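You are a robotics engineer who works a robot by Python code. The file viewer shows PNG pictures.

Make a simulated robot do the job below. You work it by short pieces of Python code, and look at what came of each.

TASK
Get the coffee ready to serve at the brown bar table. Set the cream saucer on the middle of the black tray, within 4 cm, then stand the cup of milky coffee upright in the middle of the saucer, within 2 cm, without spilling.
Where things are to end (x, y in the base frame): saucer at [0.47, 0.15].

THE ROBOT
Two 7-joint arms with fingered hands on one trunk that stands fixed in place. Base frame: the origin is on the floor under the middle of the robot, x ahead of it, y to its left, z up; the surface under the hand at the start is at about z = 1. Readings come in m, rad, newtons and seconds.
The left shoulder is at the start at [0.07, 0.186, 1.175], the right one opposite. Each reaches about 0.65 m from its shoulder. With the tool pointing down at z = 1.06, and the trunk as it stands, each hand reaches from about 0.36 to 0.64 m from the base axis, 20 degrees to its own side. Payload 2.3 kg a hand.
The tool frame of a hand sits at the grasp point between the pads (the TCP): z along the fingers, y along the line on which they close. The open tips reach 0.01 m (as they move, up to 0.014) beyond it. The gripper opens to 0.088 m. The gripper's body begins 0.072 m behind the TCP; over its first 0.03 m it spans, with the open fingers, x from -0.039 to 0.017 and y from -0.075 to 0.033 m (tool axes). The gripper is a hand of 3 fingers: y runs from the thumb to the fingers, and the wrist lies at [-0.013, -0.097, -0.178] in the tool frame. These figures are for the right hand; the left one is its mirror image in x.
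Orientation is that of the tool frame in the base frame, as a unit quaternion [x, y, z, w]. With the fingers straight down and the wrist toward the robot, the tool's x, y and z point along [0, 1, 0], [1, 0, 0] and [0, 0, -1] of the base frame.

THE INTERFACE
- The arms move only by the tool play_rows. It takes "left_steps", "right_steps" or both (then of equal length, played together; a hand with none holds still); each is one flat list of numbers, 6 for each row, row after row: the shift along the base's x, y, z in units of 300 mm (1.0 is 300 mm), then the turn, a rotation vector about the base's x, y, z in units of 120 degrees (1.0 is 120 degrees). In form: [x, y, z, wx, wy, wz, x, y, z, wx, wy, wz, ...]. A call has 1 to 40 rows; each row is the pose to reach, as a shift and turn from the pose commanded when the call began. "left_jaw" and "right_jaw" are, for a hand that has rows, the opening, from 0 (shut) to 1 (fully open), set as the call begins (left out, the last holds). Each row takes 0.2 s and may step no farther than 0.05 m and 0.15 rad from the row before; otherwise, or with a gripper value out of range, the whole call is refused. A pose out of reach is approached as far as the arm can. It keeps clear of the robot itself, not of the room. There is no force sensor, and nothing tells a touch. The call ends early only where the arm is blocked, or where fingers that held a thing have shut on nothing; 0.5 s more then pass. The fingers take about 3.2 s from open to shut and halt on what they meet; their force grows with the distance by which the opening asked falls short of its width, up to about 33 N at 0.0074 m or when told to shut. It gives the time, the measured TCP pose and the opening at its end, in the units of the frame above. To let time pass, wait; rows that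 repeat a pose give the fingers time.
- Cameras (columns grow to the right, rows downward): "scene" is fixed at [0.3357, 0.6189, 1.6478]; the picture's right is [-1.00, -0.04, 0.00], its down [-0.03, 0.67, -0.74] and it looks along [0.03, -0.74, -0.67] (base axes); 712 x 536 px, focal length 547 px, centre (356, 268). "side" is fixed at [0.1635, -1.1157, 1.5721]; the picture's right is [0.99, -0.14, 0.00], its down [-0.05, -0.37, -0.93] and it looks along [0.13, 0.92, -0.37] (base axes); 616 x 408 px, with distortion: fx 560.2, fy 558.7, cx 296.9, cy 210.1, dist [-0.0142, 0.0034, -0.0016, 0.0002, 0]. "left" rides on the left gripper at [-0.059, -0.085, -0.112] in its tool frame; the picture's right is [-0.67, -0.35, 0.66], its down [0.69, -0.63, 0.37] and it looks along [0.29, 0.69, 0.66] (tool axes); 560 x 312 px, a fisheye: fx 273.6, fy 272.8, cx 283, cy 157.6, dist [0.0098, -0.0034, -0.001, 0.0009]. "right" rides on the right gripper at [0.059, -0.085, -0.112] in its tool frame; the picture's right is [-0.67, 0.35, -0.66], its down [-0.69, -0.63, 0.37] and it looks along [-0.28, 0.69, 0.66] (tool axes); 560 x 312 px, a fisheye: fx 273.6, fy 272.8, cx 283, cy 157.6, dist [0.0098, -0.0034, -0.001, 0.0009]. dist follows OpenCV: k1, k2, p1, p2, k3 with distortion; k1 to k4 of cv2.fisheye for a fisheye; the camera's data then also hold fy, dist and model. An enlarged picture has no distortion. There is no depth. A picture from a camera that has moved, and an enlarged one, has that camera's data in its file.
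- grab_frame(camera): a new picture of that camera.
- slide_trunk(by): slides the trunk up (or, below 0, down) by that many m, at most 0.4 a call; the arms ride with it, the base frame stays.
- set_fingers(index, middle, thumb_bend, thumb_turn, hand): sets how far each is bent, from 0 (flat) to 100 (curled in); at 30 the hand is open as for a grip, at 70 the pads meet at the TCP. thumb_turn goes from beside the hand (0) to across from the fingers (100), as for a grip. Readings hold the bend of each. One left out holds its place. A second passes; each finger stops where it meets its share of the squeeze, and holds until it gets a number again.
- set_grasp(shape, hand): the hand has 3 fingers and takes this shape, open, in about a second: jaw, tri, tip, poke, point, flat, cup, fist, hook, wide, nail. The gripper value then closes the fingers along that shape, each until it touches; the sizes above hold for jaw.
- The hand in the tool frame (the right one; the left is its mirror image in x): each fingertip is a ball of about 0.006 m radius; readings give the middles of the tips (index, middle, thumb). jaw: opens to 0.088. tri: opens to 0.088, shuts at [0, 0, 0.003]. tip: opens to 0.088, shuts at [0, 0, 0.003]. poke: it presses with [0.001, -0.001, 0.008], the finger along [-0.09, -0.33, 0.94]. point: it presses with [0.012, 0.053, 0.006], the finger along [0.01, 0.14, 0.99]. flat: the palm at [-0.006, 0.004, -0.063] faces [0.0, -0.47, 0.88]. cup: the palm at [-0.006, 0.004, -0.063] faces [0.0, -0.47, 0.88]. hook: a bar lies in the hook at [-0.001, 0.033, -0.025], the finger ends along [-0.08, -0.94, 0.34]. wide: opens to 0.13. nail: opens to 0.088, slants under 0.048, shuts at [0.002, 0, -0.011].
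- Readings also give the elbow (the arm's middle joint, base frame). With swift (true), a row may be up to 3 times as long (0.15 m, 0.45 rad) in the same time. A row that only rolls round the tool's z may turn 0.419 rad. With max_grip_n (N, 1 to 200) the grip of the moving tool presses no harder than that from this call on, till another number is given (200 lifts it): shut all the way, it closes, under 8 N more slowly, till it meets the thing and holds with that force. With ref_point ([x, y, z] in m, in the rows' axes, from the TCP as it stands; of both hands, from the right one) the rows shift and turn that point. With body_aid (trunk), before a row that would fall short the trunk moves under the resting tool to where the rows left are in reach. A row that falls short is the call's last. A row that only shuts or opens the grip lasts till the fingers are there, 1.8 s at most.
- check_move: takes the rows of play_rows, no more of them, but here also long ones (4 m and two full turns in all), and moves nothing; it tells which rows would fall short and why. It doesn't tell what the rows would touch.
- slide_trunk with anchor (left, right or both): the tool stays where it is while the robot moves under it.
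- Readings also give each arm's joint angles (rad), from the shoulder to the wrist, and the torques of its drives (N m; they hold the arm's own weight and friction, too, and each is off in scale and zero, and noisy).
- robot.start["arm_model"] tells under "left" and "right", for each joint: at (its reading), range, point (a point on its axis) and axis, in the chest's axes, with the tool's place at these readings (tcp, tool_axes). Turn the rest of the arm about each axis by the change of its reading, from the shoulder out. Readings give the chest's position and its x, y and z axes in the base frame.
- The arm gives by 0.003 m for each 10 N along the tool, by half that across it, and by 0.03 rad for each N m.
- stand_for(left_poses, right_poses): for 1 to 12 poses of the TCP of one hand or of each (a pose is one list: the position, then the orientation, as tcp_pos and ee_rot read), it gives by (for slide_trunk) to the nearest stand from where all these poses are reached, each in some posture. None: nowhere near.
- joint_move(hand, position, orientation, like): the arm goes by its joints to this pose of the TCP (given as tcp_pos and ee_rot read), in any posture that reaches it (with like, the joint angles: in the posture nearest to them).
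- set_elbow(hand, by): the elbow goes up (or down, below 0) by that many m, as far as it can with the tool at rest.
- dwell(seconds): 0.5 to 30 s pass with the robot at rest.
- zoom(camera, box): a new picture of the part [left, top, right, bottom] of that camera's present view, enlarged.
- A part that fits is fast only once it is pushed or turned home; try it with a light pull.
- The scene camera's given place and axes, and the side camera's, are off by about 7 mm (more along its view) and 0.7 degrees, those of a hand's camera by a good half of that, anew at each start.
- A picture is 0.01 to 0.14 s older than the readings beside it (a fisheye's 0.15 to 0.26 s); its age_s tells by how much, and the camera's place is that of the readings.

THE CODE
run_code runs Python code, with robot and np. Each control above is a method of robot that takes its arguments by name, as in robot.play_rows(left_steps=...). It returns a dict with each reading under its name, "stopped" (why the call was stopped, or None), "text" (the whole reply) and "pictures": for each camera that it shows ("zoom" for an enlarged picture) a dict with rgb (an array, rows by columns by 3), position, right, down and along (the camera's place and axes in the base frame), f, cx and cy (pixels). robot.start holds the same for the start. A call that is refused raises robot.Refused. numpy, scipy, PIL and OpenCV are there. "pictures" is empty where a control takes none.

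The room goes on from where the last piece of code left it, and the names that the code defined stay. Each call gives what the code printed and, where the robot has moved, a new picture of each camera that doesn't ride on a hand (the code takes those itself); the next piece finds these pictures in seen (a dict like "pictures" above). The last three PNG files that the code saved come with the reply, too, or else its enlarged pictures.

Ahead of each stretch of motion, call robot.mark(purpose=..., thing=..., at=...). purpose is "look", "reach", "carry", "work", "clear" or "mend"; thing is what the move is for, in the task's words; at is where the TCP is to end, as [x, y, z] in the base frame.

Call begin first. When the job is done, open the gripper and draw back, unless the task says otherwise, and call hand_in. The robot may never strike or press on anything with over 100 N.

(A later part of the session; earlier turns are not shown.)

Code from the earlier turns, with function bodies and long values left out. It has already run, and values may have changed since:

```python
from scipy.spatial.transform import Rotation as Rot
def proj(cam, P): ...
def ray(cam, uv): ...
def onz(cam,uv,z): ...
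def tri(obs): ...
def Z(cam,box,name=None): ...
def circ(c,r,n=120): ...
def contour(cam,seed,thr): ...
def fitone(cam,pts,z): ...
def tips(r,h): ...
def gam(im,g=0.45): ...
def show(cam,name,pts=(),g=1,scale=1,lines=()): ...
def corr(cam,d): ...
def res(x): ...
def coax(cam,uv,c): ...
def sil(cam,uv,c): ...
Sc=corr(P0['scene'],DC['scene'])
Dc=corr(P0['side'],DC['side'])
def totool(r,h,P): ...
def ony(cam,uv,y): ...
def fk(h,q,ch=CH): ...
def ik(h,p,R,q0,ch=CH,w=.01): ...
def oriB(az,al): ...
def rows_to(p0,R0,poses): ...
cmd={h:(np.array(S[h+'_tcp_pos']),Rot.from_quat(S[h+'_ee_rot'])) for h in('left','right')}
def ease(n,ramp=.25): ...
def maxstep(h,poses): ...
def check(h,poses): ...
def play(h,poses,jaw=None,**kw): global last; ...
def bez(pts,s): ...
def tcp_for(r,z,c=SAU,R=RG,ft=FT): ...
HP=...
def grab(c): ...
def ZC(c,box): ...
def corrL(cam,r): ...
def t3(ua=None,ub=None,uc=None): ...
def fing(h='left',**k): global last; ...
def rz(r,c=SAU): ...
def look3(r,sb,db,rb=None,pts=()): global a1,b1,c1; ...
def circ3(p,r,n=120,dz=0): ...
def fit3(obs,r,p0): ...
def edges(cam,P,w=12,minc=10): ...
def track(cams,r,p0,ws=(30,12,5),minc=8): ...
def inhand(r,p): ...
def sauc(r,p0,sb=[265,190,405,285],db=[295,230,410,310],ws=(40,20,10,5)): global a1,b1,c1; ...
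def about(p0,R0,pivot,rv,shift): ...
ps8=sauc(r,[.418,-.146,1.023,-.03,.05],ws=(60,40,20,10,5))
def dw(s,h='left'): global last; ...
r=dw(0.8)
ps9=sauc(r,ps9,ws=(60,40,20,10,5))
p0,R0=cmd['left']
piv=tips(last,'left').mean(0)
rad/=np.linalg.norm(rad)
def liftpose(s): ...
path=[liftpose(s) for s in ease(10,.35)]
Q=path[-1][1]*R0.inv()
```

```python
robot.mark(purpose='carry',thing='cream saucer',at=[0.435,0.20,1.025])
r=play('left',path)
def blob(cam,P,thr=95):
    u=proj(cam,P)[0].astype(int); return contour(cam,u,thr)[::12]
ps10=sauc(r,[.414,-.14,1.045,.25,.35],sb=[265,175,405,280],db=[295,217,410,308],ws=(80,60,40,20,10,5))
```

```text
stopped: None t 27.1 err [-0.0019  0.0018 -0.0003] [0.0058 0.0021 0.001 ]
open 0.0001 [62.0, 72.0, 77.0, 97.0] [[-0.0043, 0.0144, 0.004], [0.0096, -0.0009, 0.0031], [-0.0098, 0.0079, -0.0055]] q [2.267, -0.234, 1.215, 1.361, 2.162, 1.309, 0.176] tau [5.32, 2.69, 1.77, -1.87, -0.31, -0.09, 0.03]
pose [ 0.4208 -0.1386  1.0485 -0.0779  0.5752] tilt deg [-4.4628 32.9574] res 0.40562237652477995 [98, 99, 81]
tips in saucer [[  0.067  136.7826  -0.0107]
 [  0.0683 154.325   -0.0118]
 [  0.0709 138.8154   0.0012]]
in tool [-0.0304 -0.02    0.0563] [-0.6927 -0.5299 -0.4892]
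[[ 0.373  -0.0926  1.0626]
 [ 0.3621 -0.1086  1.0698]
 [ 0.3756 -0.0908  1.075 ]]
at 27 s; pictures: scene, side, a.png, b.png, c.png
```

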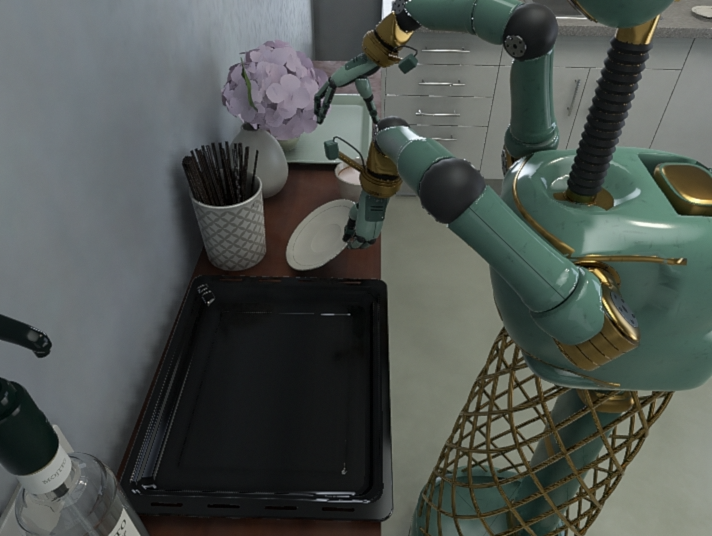

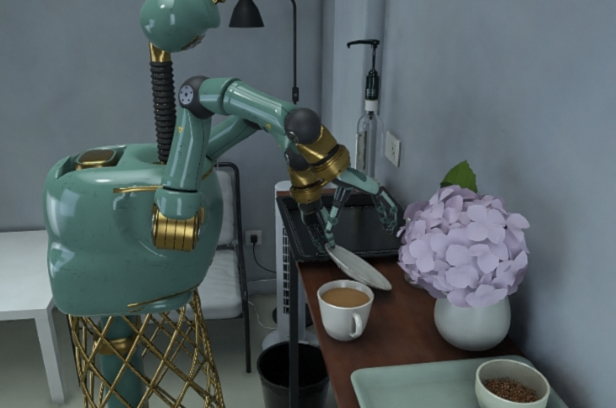

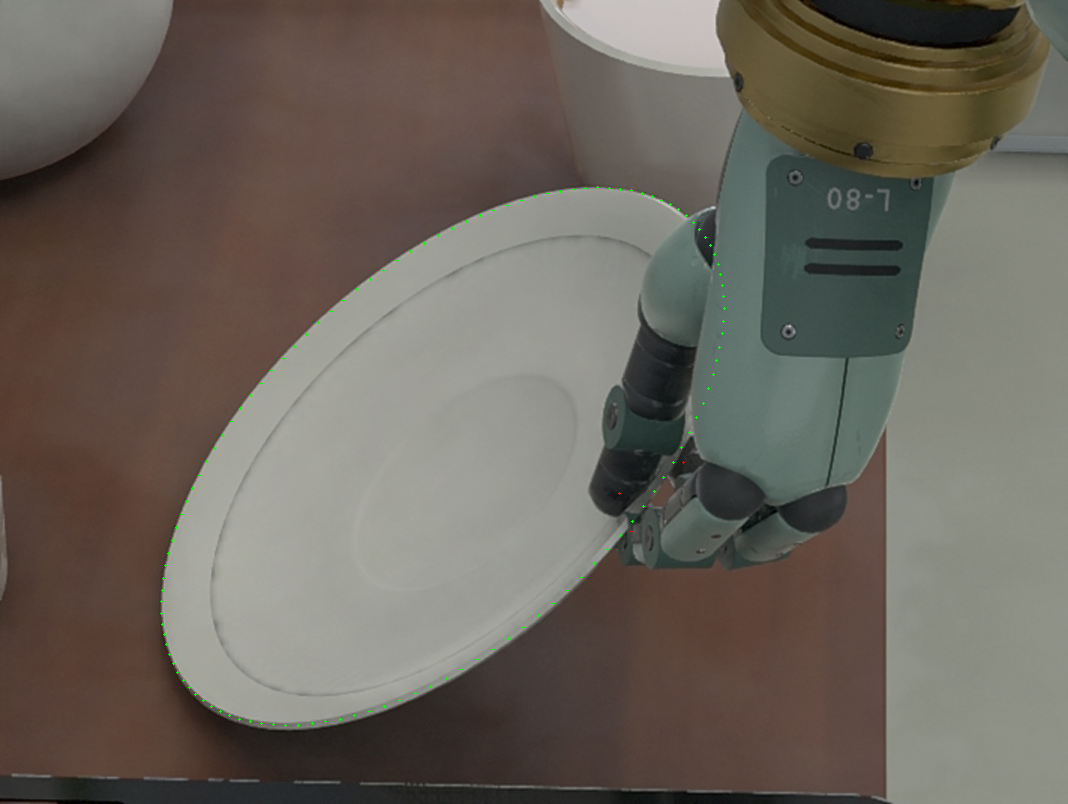

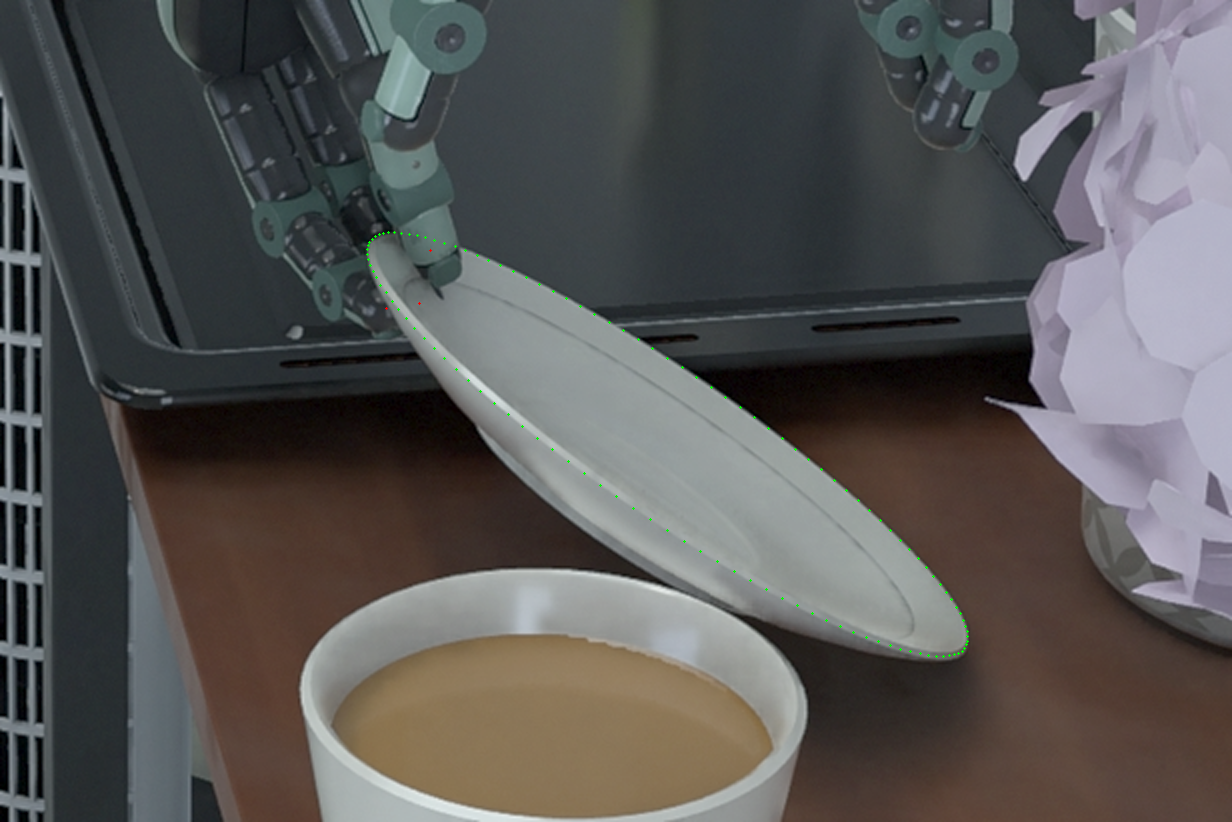

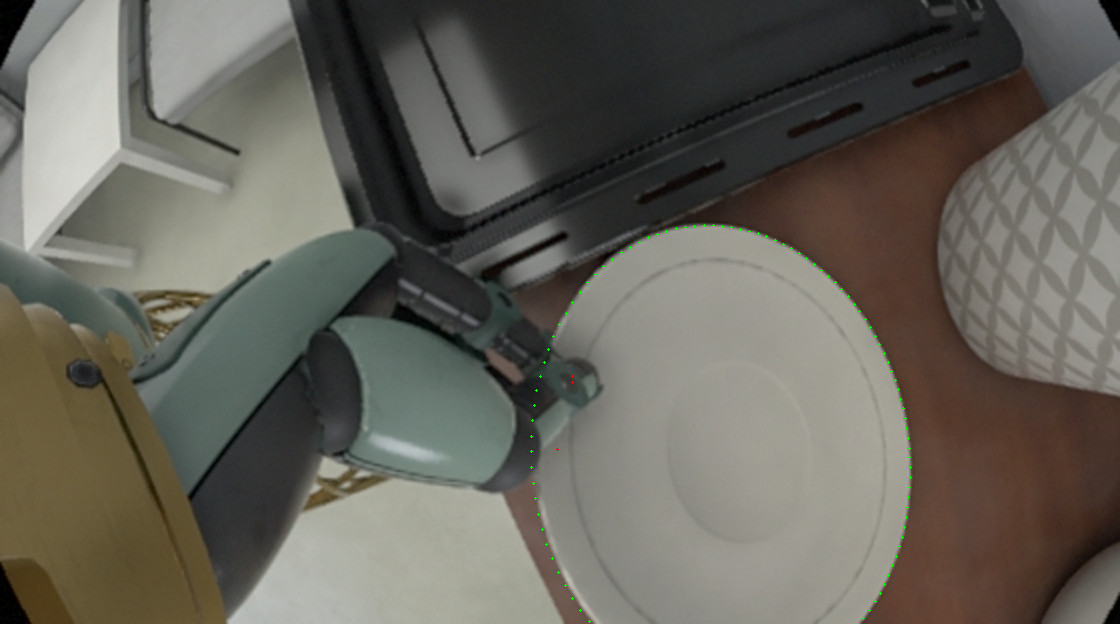

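```python
p0,R0=cmd['left']
r=play('left',[(p0+np.array([-.003,0,.018])*s,R0) for s in ease(4,.4)])
ps11=sauc(r,ps10+[-.003,0,.014,0,.03],sb=[265,170,405,275],db=[295,212,410,303],ws=(80,60,40,20,10,5))
def low(p): return p[2]-.0795*np.sin(np.hypot(p[3],p[4])), np.degrees(np.hypot(p[3],p[4]))
print(low(ps10),low(ps11))
```

```text
stopped: None t 28.4 err [-0.003   0.0015 -0.    ] [0.0037 0.0025 0.0026]
open 0.0001 [61.0, 71.0, 77.0, 97.0] [[-0.0043, 0.0144, 0.004], [0.0092, 0.001, 0.0055], [-0.0098, 0.0079, -0.0055]] q [2.3, -0.223, 1.25, 1.337, 2.189, 1.36, 0.161] tau [5.32, 2.5, 1.89, -1.72, -0.33, -0.14, 0.04]
pose [ 0.4171 -0.1375  1.0666 -0.066   0.5593] tilt deg [-3.7827 32.0448] res 0.7513339488007214 [98, 92, 77]
tips in saucer [[  0.0664 137.9101  -0.0107]
 [  0.0662 154.2956  -0.0133]
 [  0.0703 139.6822   0.0013]]
in tool [-0.0312 -0.0189  0.0559] [-0.6777 -0.5445 -0.4942]
[[ 0.3688 -0.0929  1.0809]
 [ 0.3589 -0.1086  1.0852]
 [ 0.3715 -0.0911  1.0933]]
(np.float64(1.004862968257252), np.float64(33.25821250882641)) (np.float64(1.0241581841638934), np.float64(32.26727519083605))
at 28 s; pictures: scene, side, a.png, b.png, c.png
```

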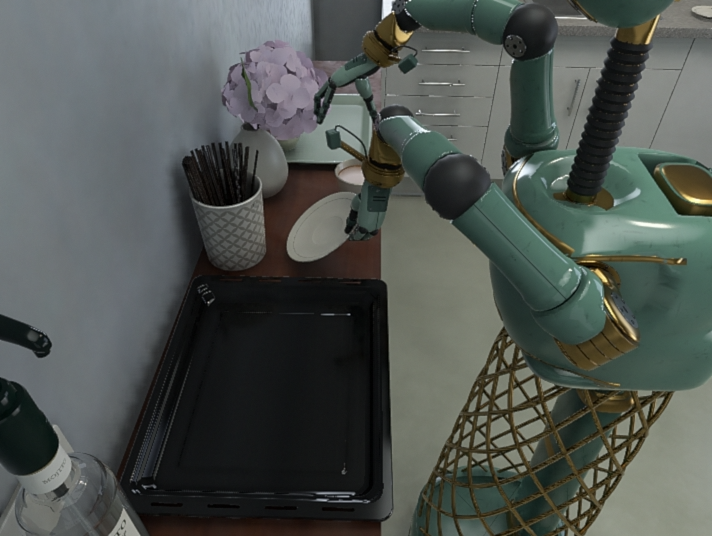

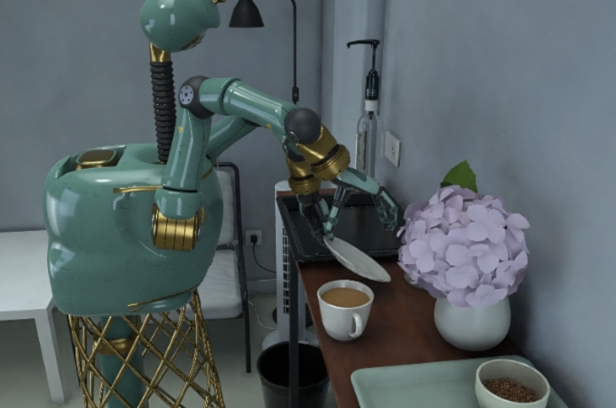

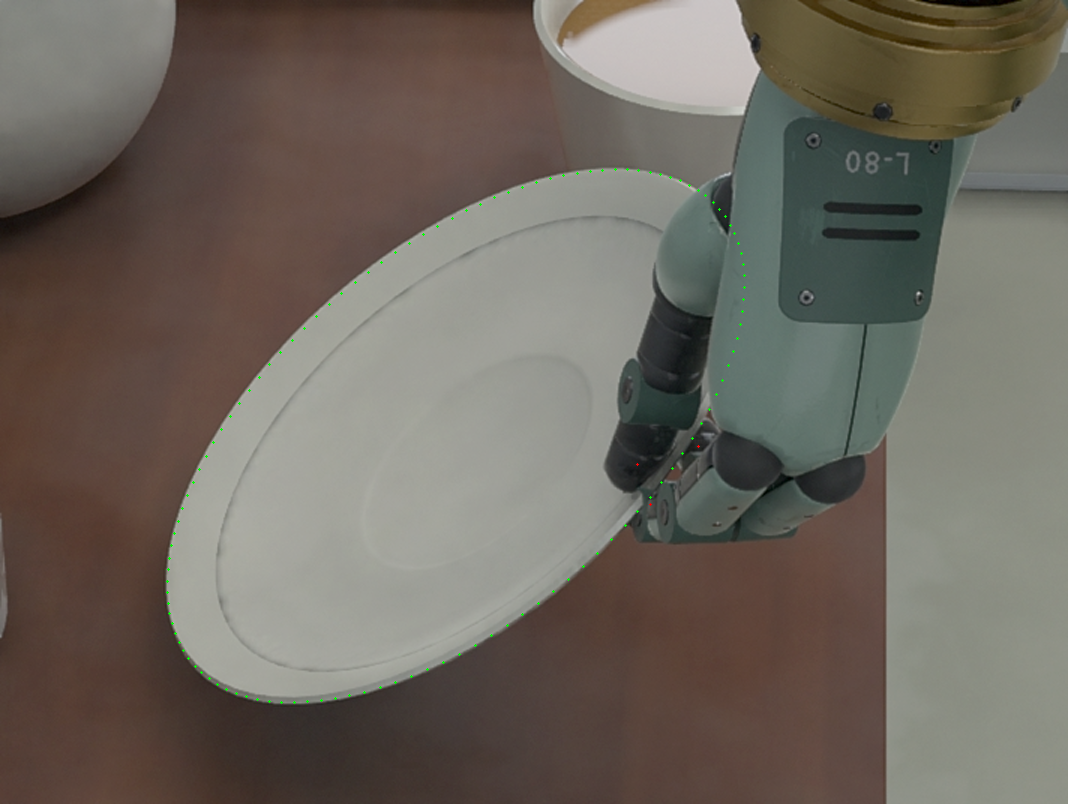

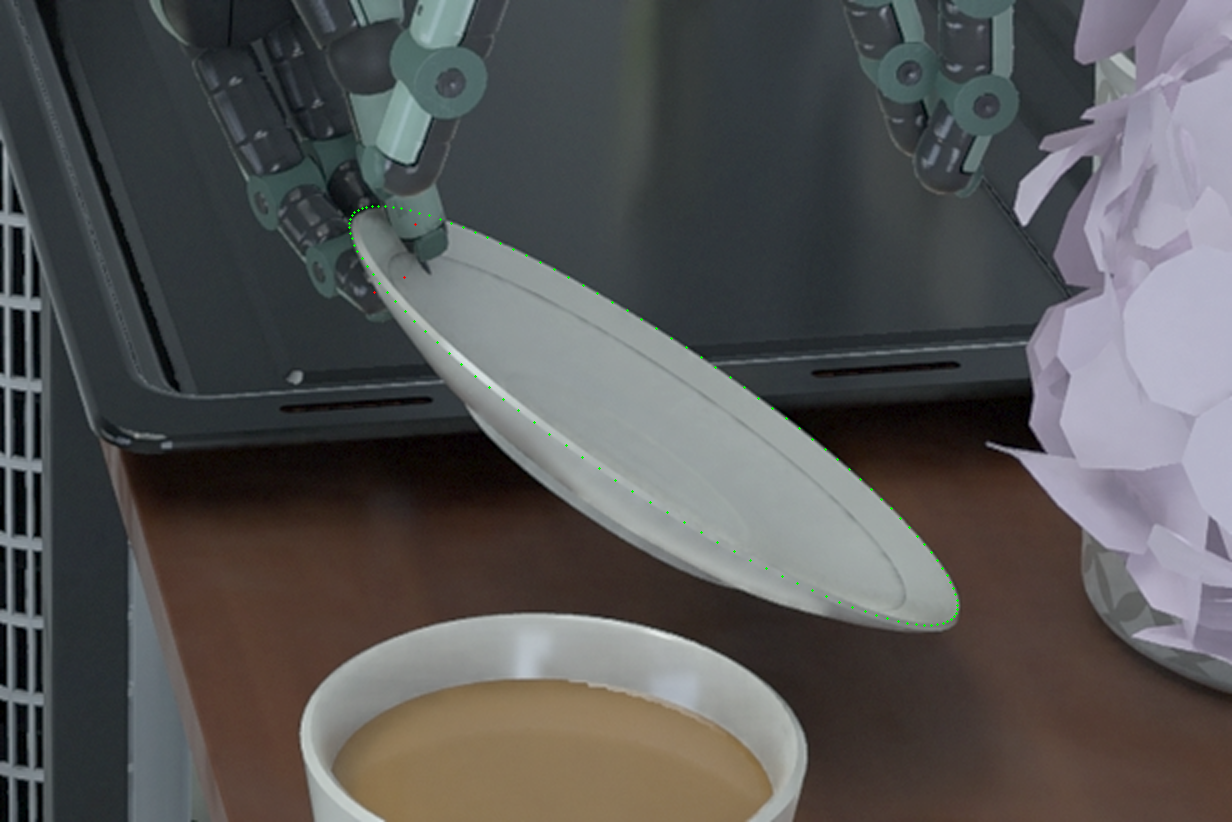

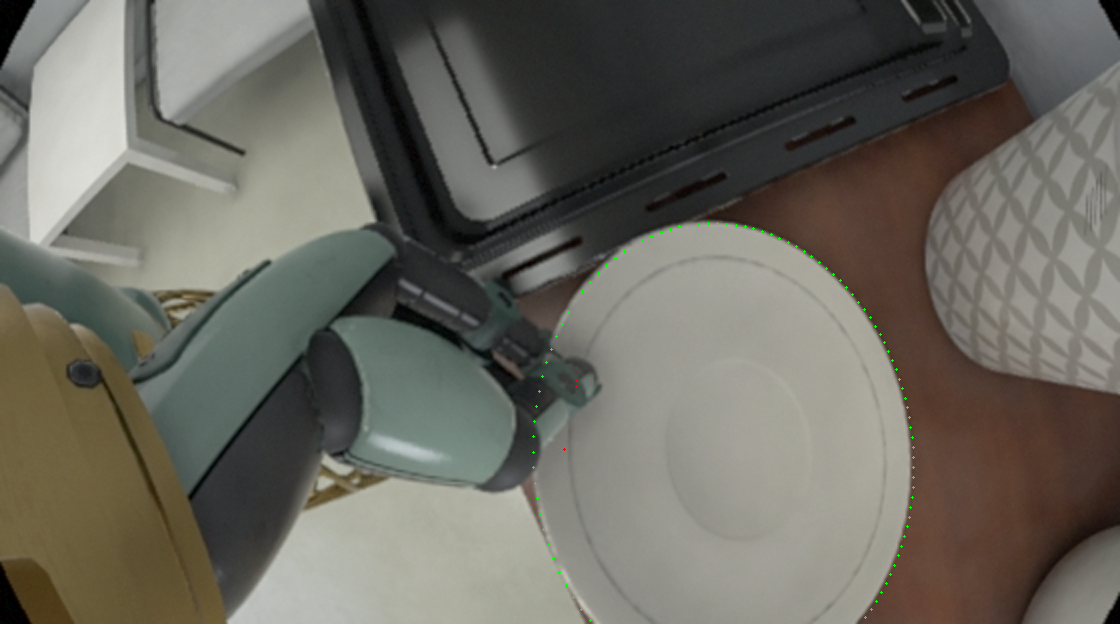

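```python
p0,R0=cmd['left']; d=np.array([.486-ps11[0],.150-ps11[1],-.008])
path=[(p0+bez([[0,0,0],[0,.03,.05],d+[-.004,-.04,.035],d],s),R0) for s in ease(17,.35)]
for P,R in path[::2]: print(ps11[:3]+P-p0, round(low(ps11)[0]-.003+P[2]-p0[2],4))
t=check('left',path); print(maxstep('left',path),t); assert 'every row' in t
r=play('left',path)
def boxes(c):
    out=[]
    for cam in (Sc,Dc):
        U=proj(cam,np.r_[circ(c+[0,0,.05],.105),circ(c-[0,0,.04],.105)]); out.append([int(v) for v in np.r_[U.min(0),U.max(0)]])
    return out
g=ps11+np.r_[d,0,0]
ps12=sauc(r,g,*boxes(g[:3])); print(low(ps12))
```

```text
[ 0.4171 -0.1371  1.0672] 1.0218
[ 0.4179 -0.1293  1.0755] 1.0301
[ 0.424  -0.0993  1.0885] 1.0431
[ 0.4376 -0.0449  1.0952] 1.0498
[0.4543 0.0186 1.0933] 1.0478
[0.4705 0.0804 1.0843] 1.0389
[0.4818 0.1271 1.0712] 1.0257
[0.4856 0.1467 1.0612] 1.0157
[0.486  0.15   1.0586] 1.0132
(np.float64(0.03341394629995726), 0) every row is in reach
left fingertips at the last pose, as now bent (base frame): [[0.439, 0.194, 1.073], [0.429, 0.179, 1.077], [0.442, 0.196, 1.084]]
stopped: None t 32.8 err [-0.0021  0.0006 -0.0002] [0.0037 0.0025 0.0026]
open 0.0001 [61.0, 70.0, 77.0, 97.0] [[-0.0053, 0.0133, 0.0044], [0.0095, 0.0018, 0.0052], [-0.0102, 0.0078, -0.0043]] q [2.327, 0.784, 0.99, 1.756, 1.892, 1.382, -0.408] tau [5.75, -1.27, 3.3, -1.21, -0.19, -0.23, 0.01]
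pose [0.4846 0.1455 1.0628 0.0178 0.4585] tilt deg [ 1.0197 26.2713] res 0.7531392643517012 [86, 74, 80]
tips in saucer [[  0.0651 133.1904  -0.0112]
 [  0.0656 149.6071  -0.013 ]
 [  0.0686 133.6958  -0.0004]]
in tool [-0.0288 -0.024   0.0536] [-0.5806 -0.6246 -0.5223]
[[0.4399 0.193  1.0733]
 [0.4282 0.1787 1.0767]
 [0.4421 0.1949 1.0843]]
(np.float64(1.0275834129578678), np.float64(26.291121942974478))
at 33 s; pictures: scene, side, a.png, b.png, c.png
```

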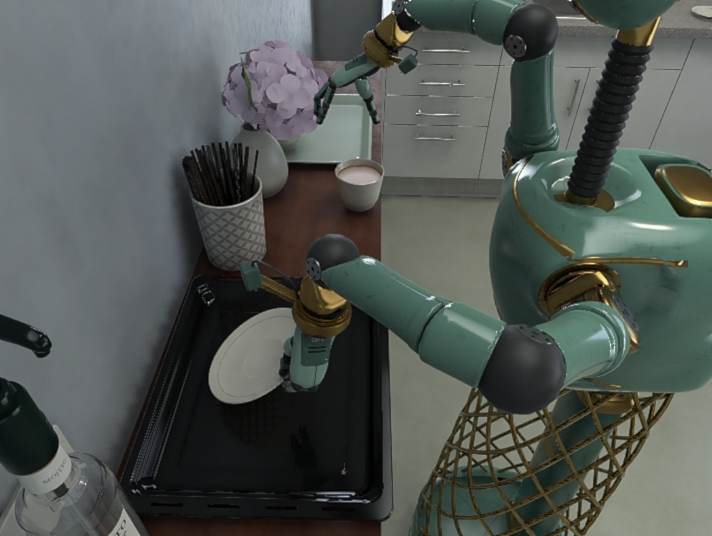

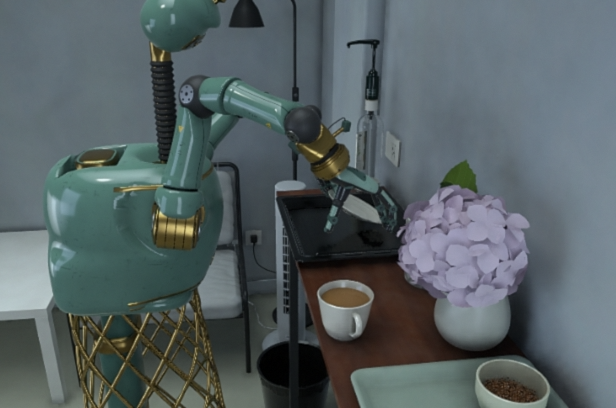

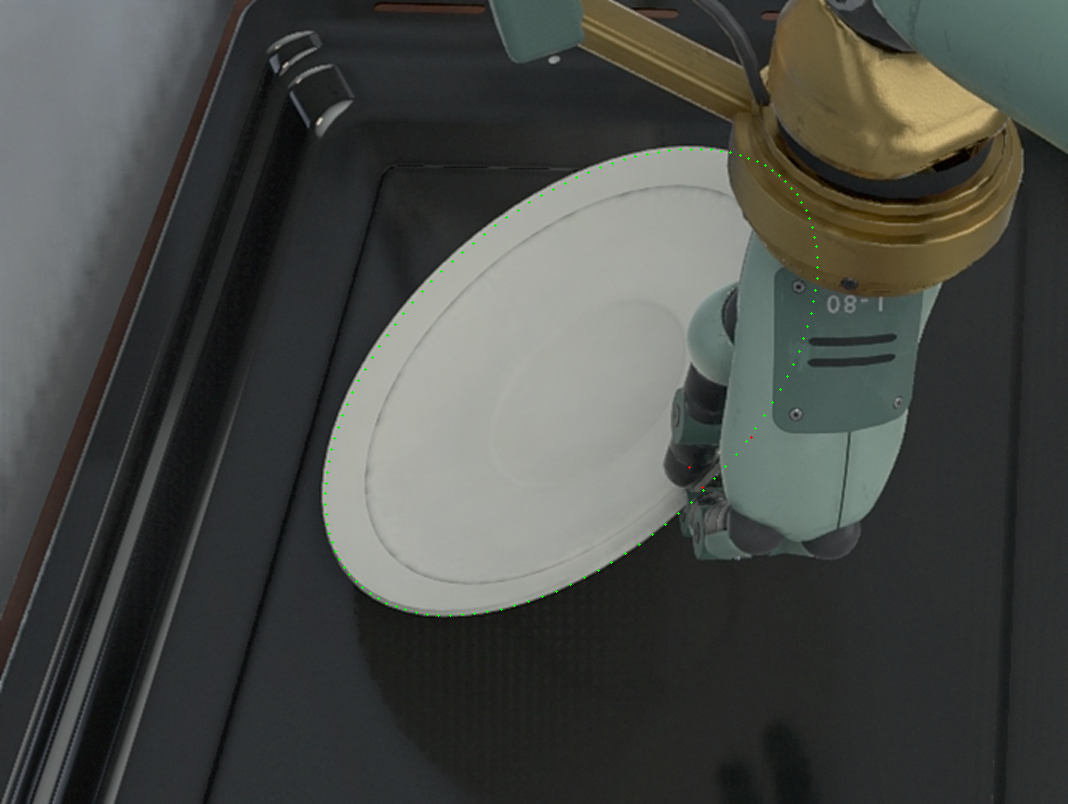

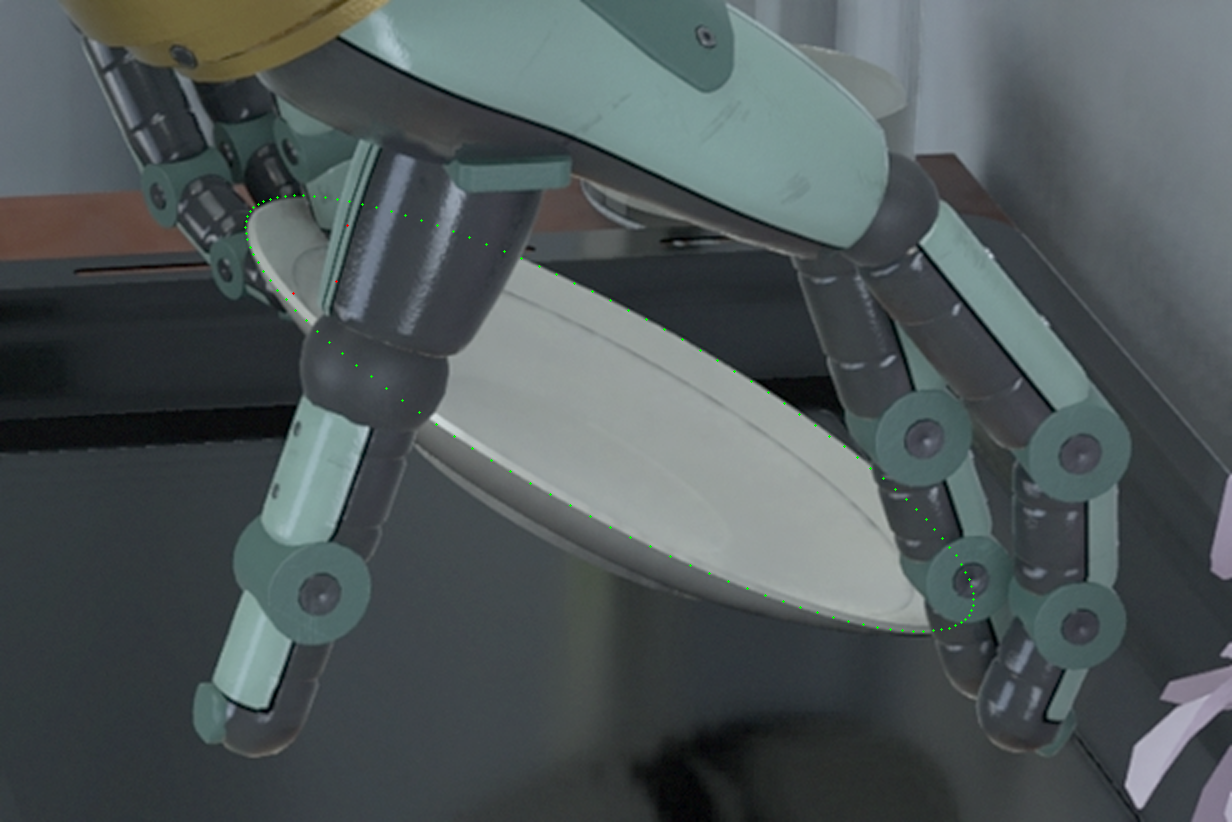

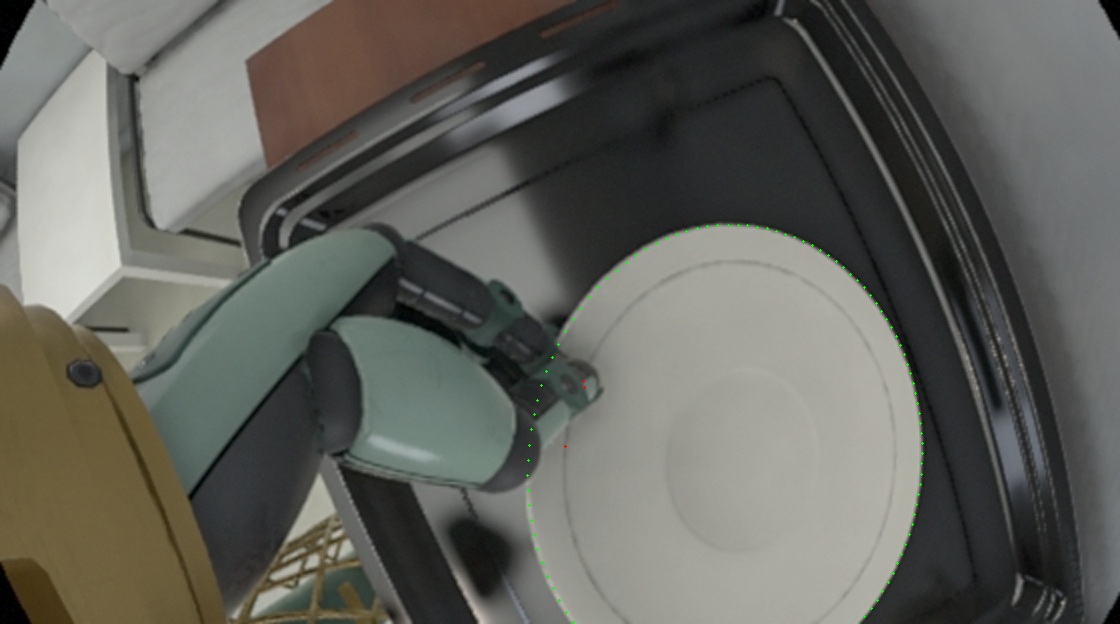

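```python
p0,R0=cmd['left']; piv=tips(last,'left')[0]
rad=np.array([np.cos(np.radians(125)),np.sin(np.radians(125)),0])
d=np.array([.4235,.1965,1.016])-piv
path=[about(p0,R0,piv,rad*np.radians(7)*s**2,bez([[0,0,0],[0,.002,-.034],d],s)) for s in ease(11,.35)]
t=check('left',path); print(maxstep('left',path),t); assert 'every row' in t
robot.mark(purpose='carry',thing='cream saucer',at=[float(v) for v in path[-1][0]])
r=play('left',path)
g=np.array([.471,.149,1.028,0,.1])
ps13=sauc(r,g,*boxes(g[:3]),ws=(80,60,40,20,10,5)); print(low(ps13))
```

```text
(np.float64(0.008168618837910658), 0.024147978690712647) every row is in reach
left fingertips at the last pose, as now bent (base frame): [[0.425, 0.197, 1.015], [0.413, 0.183, 1.021], [0.427, 0.199, 1.026]]
stopped: None t 35.3 err [-0.0006  0.0004  0.0005] [ 0.0057 -0.0006  0.0007]
open 0.0001 [61.0, 63.0, 77.0, 98.0] [[-0.0053, 0.0133, 0.0044], [0.0088, 0.0079, 0.0082], [-0.0072, 0.0069, -0.0042]] q [2.204, 0.853, 0.935, 1.803, 1.878, 1.274, -0.428] tau [5.07, -0.95, 2.16, -0.1, 0.0, 0.11, -0.06]
pose [0.4673 0.1434 1.0241 0.0246 0.0211] tilt deg [1.4121 1.2063] res 0.5419510754000164 [69, 103, 73]
tips in saucer [[  0.0675 128.6214  -0.0097]
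 [  0.0675 141.853   -0.0103]
 [  0.0682 127.6757   0.0011]]
in tool [-0.0276 -0.0394  0.0415] [-0.0968 -0.6648 -0.7407]
[[0.425  0.1963 1.0166]
 [0.414  0.1853 1.0159]
 [0.4257 0.1973 1.0274]]
(np.float64(1.0214778738502448), np.float64(1.8572043629468202))
at 35 s; pictures: scene, side, a.png, b.png, c.png
```

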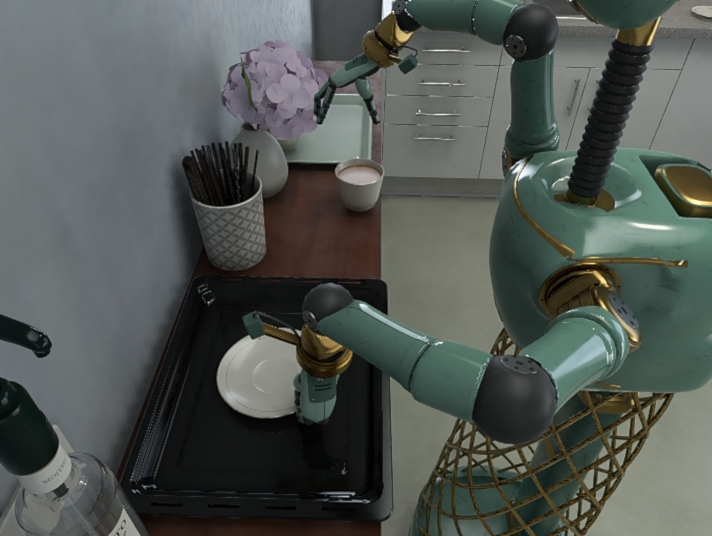

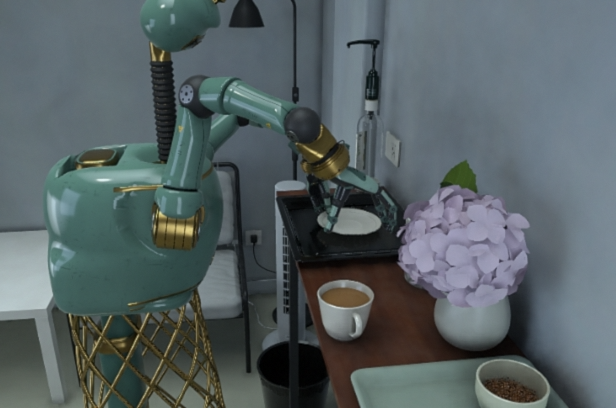

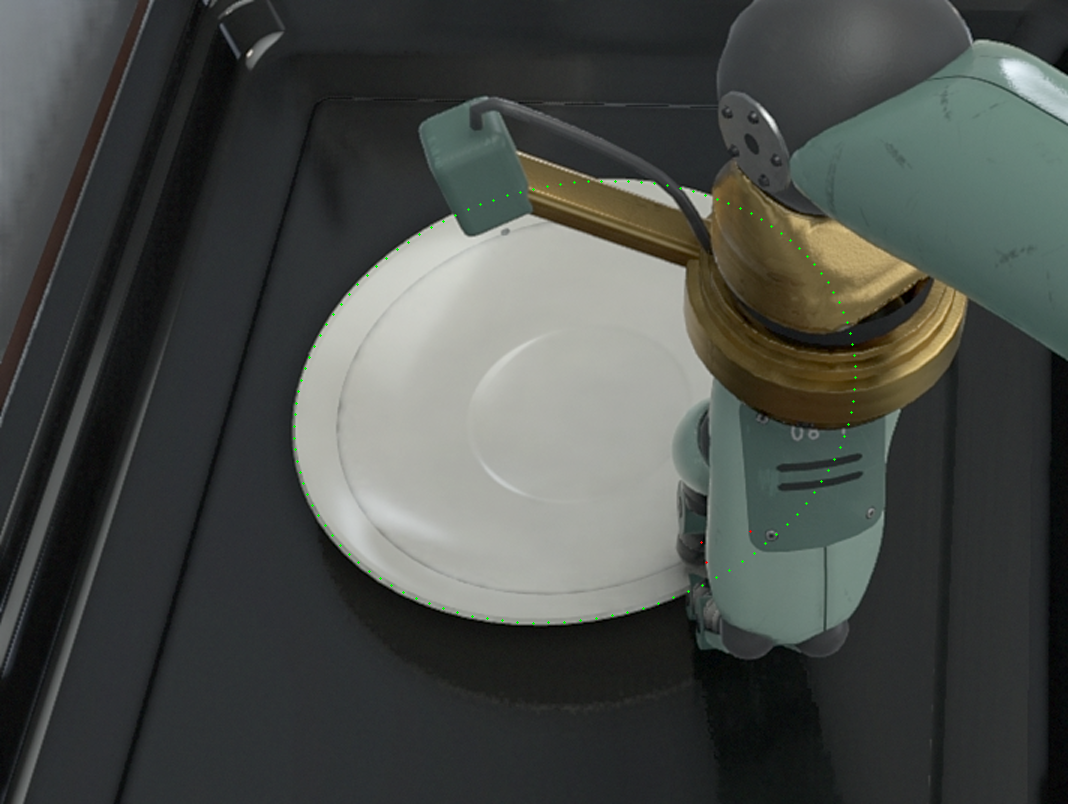

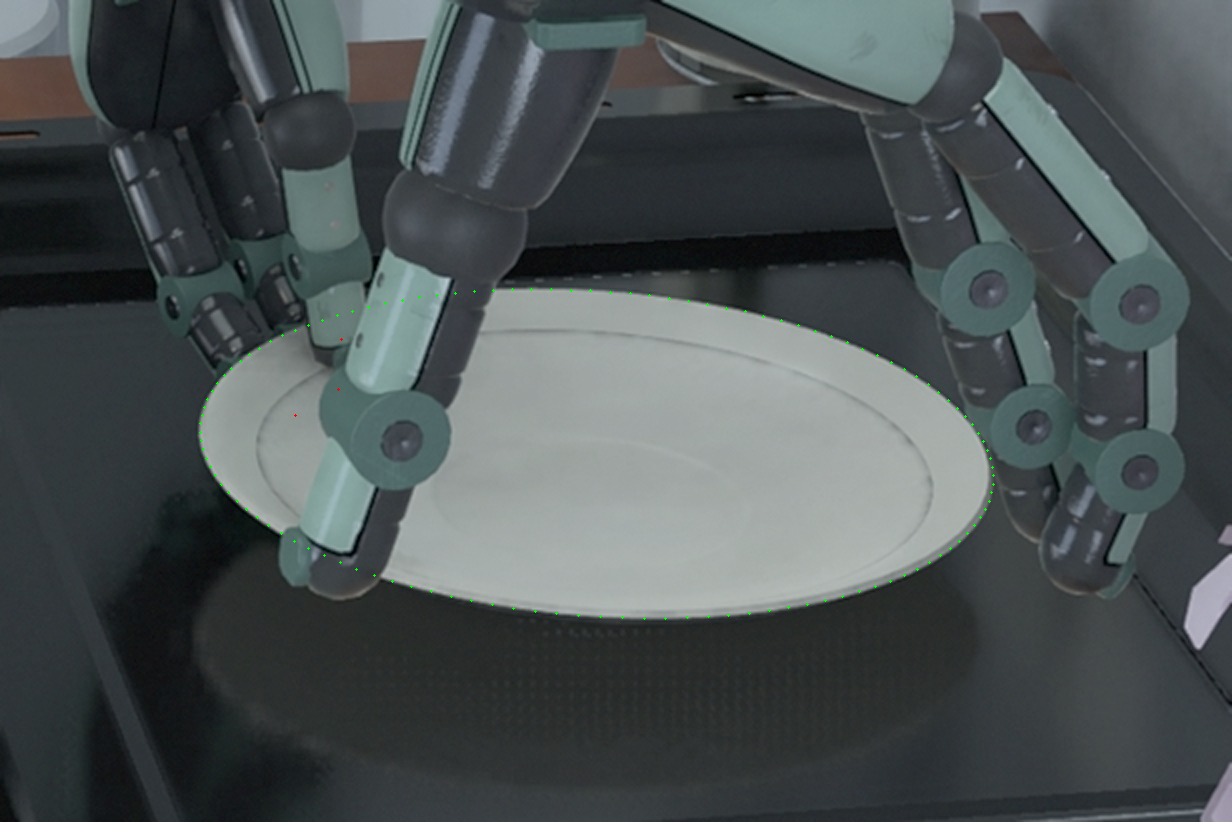

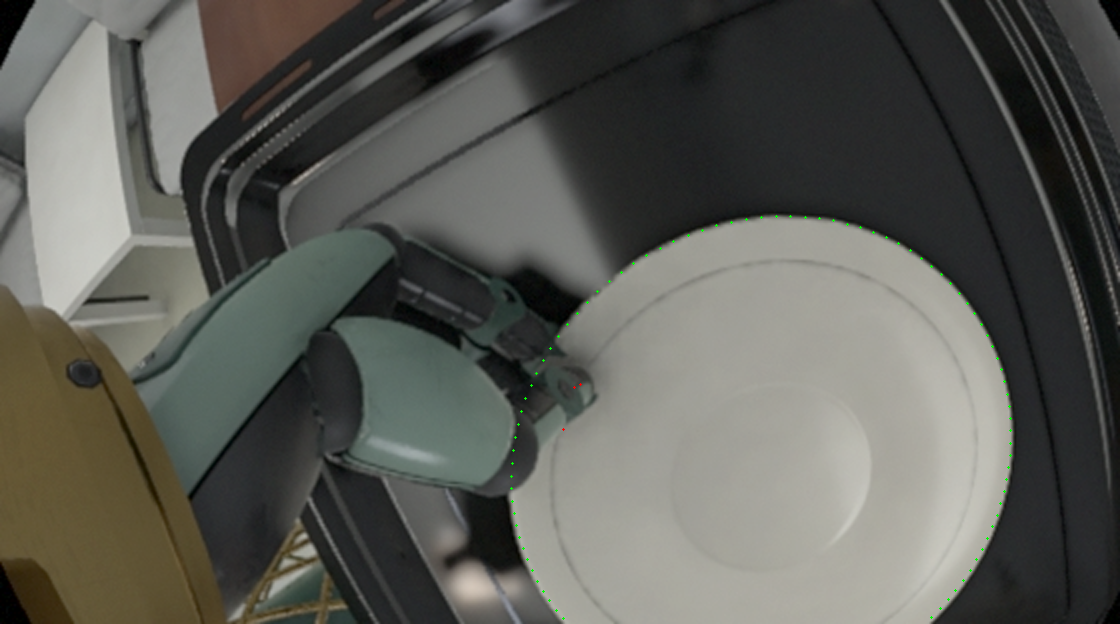

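```python
p0,R0=cmd['left']; out=np.array([np.cos(np.radians(122)),np.sin(np.radians(122)),0]); U=np.array([0,0,1.])
prof=[(0,0),(0,0),(.0005,-.0003),(.002,-.0006),(.005,-.0008),(.010,-.0005),(.016,.001),(.022,.005),(.026,.013),(.028,.024),(.028,.035),(.028,.041)]
path=[(p0+a*out+b*U,R0) for a,b in prof]
robot.mark(purpose='clear',thing='cream saucer',at=[float(v) for v in path[-1][0]])
r=play('left',path,jaw=.27)
g=np.array([.466,.145,1.023,0,0])
ps14=sauc(r,g,*boxes(g[:3]),ws=(80,60,40,20,10,5))
```

```text
stopped: None t 39.0 err [-0.0019  0.0002 -0.0007] [0.0055 0.0001 0.0026]
open 0.0234 [59.0, 59.0, 59.0, 100.0] [[-0.0054, 0.0167, 0.0038], [0.009, 0.0185, 0.0028], [-0.0007, -0.0193, 0.0021]] q [2.342, 0.951, 0.951, 1.817, 1.936, 1.424, -0.503] tau [4.94, -1.36, 2.42, -0.63, -0.13, -0.12, 0.02]
pose [ 0.4679  0.1442  1.0227  0.0046 -0.0048] tilt deg [ 0.2651 -0.2723] res 0.3405210937215091 [85, 108, 90]
tips in saucer [[  0.0988 127.1283   0.0318]
 [  0.1057 134.2448   0.0303]
 [  0.0768 137.6768   0.056 ]]
in tool [-0.0318 -0.0333  0.0908] [-0.0788 -0.645  -0.7601]
[[0.4081 0.2228 1.0546]
 [0.394  0.2198 1.053 ]
 [0.4108 0.1957 1.0787]]
at 39 s; pictures: scene, side, a.png, b.png, c.png
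```

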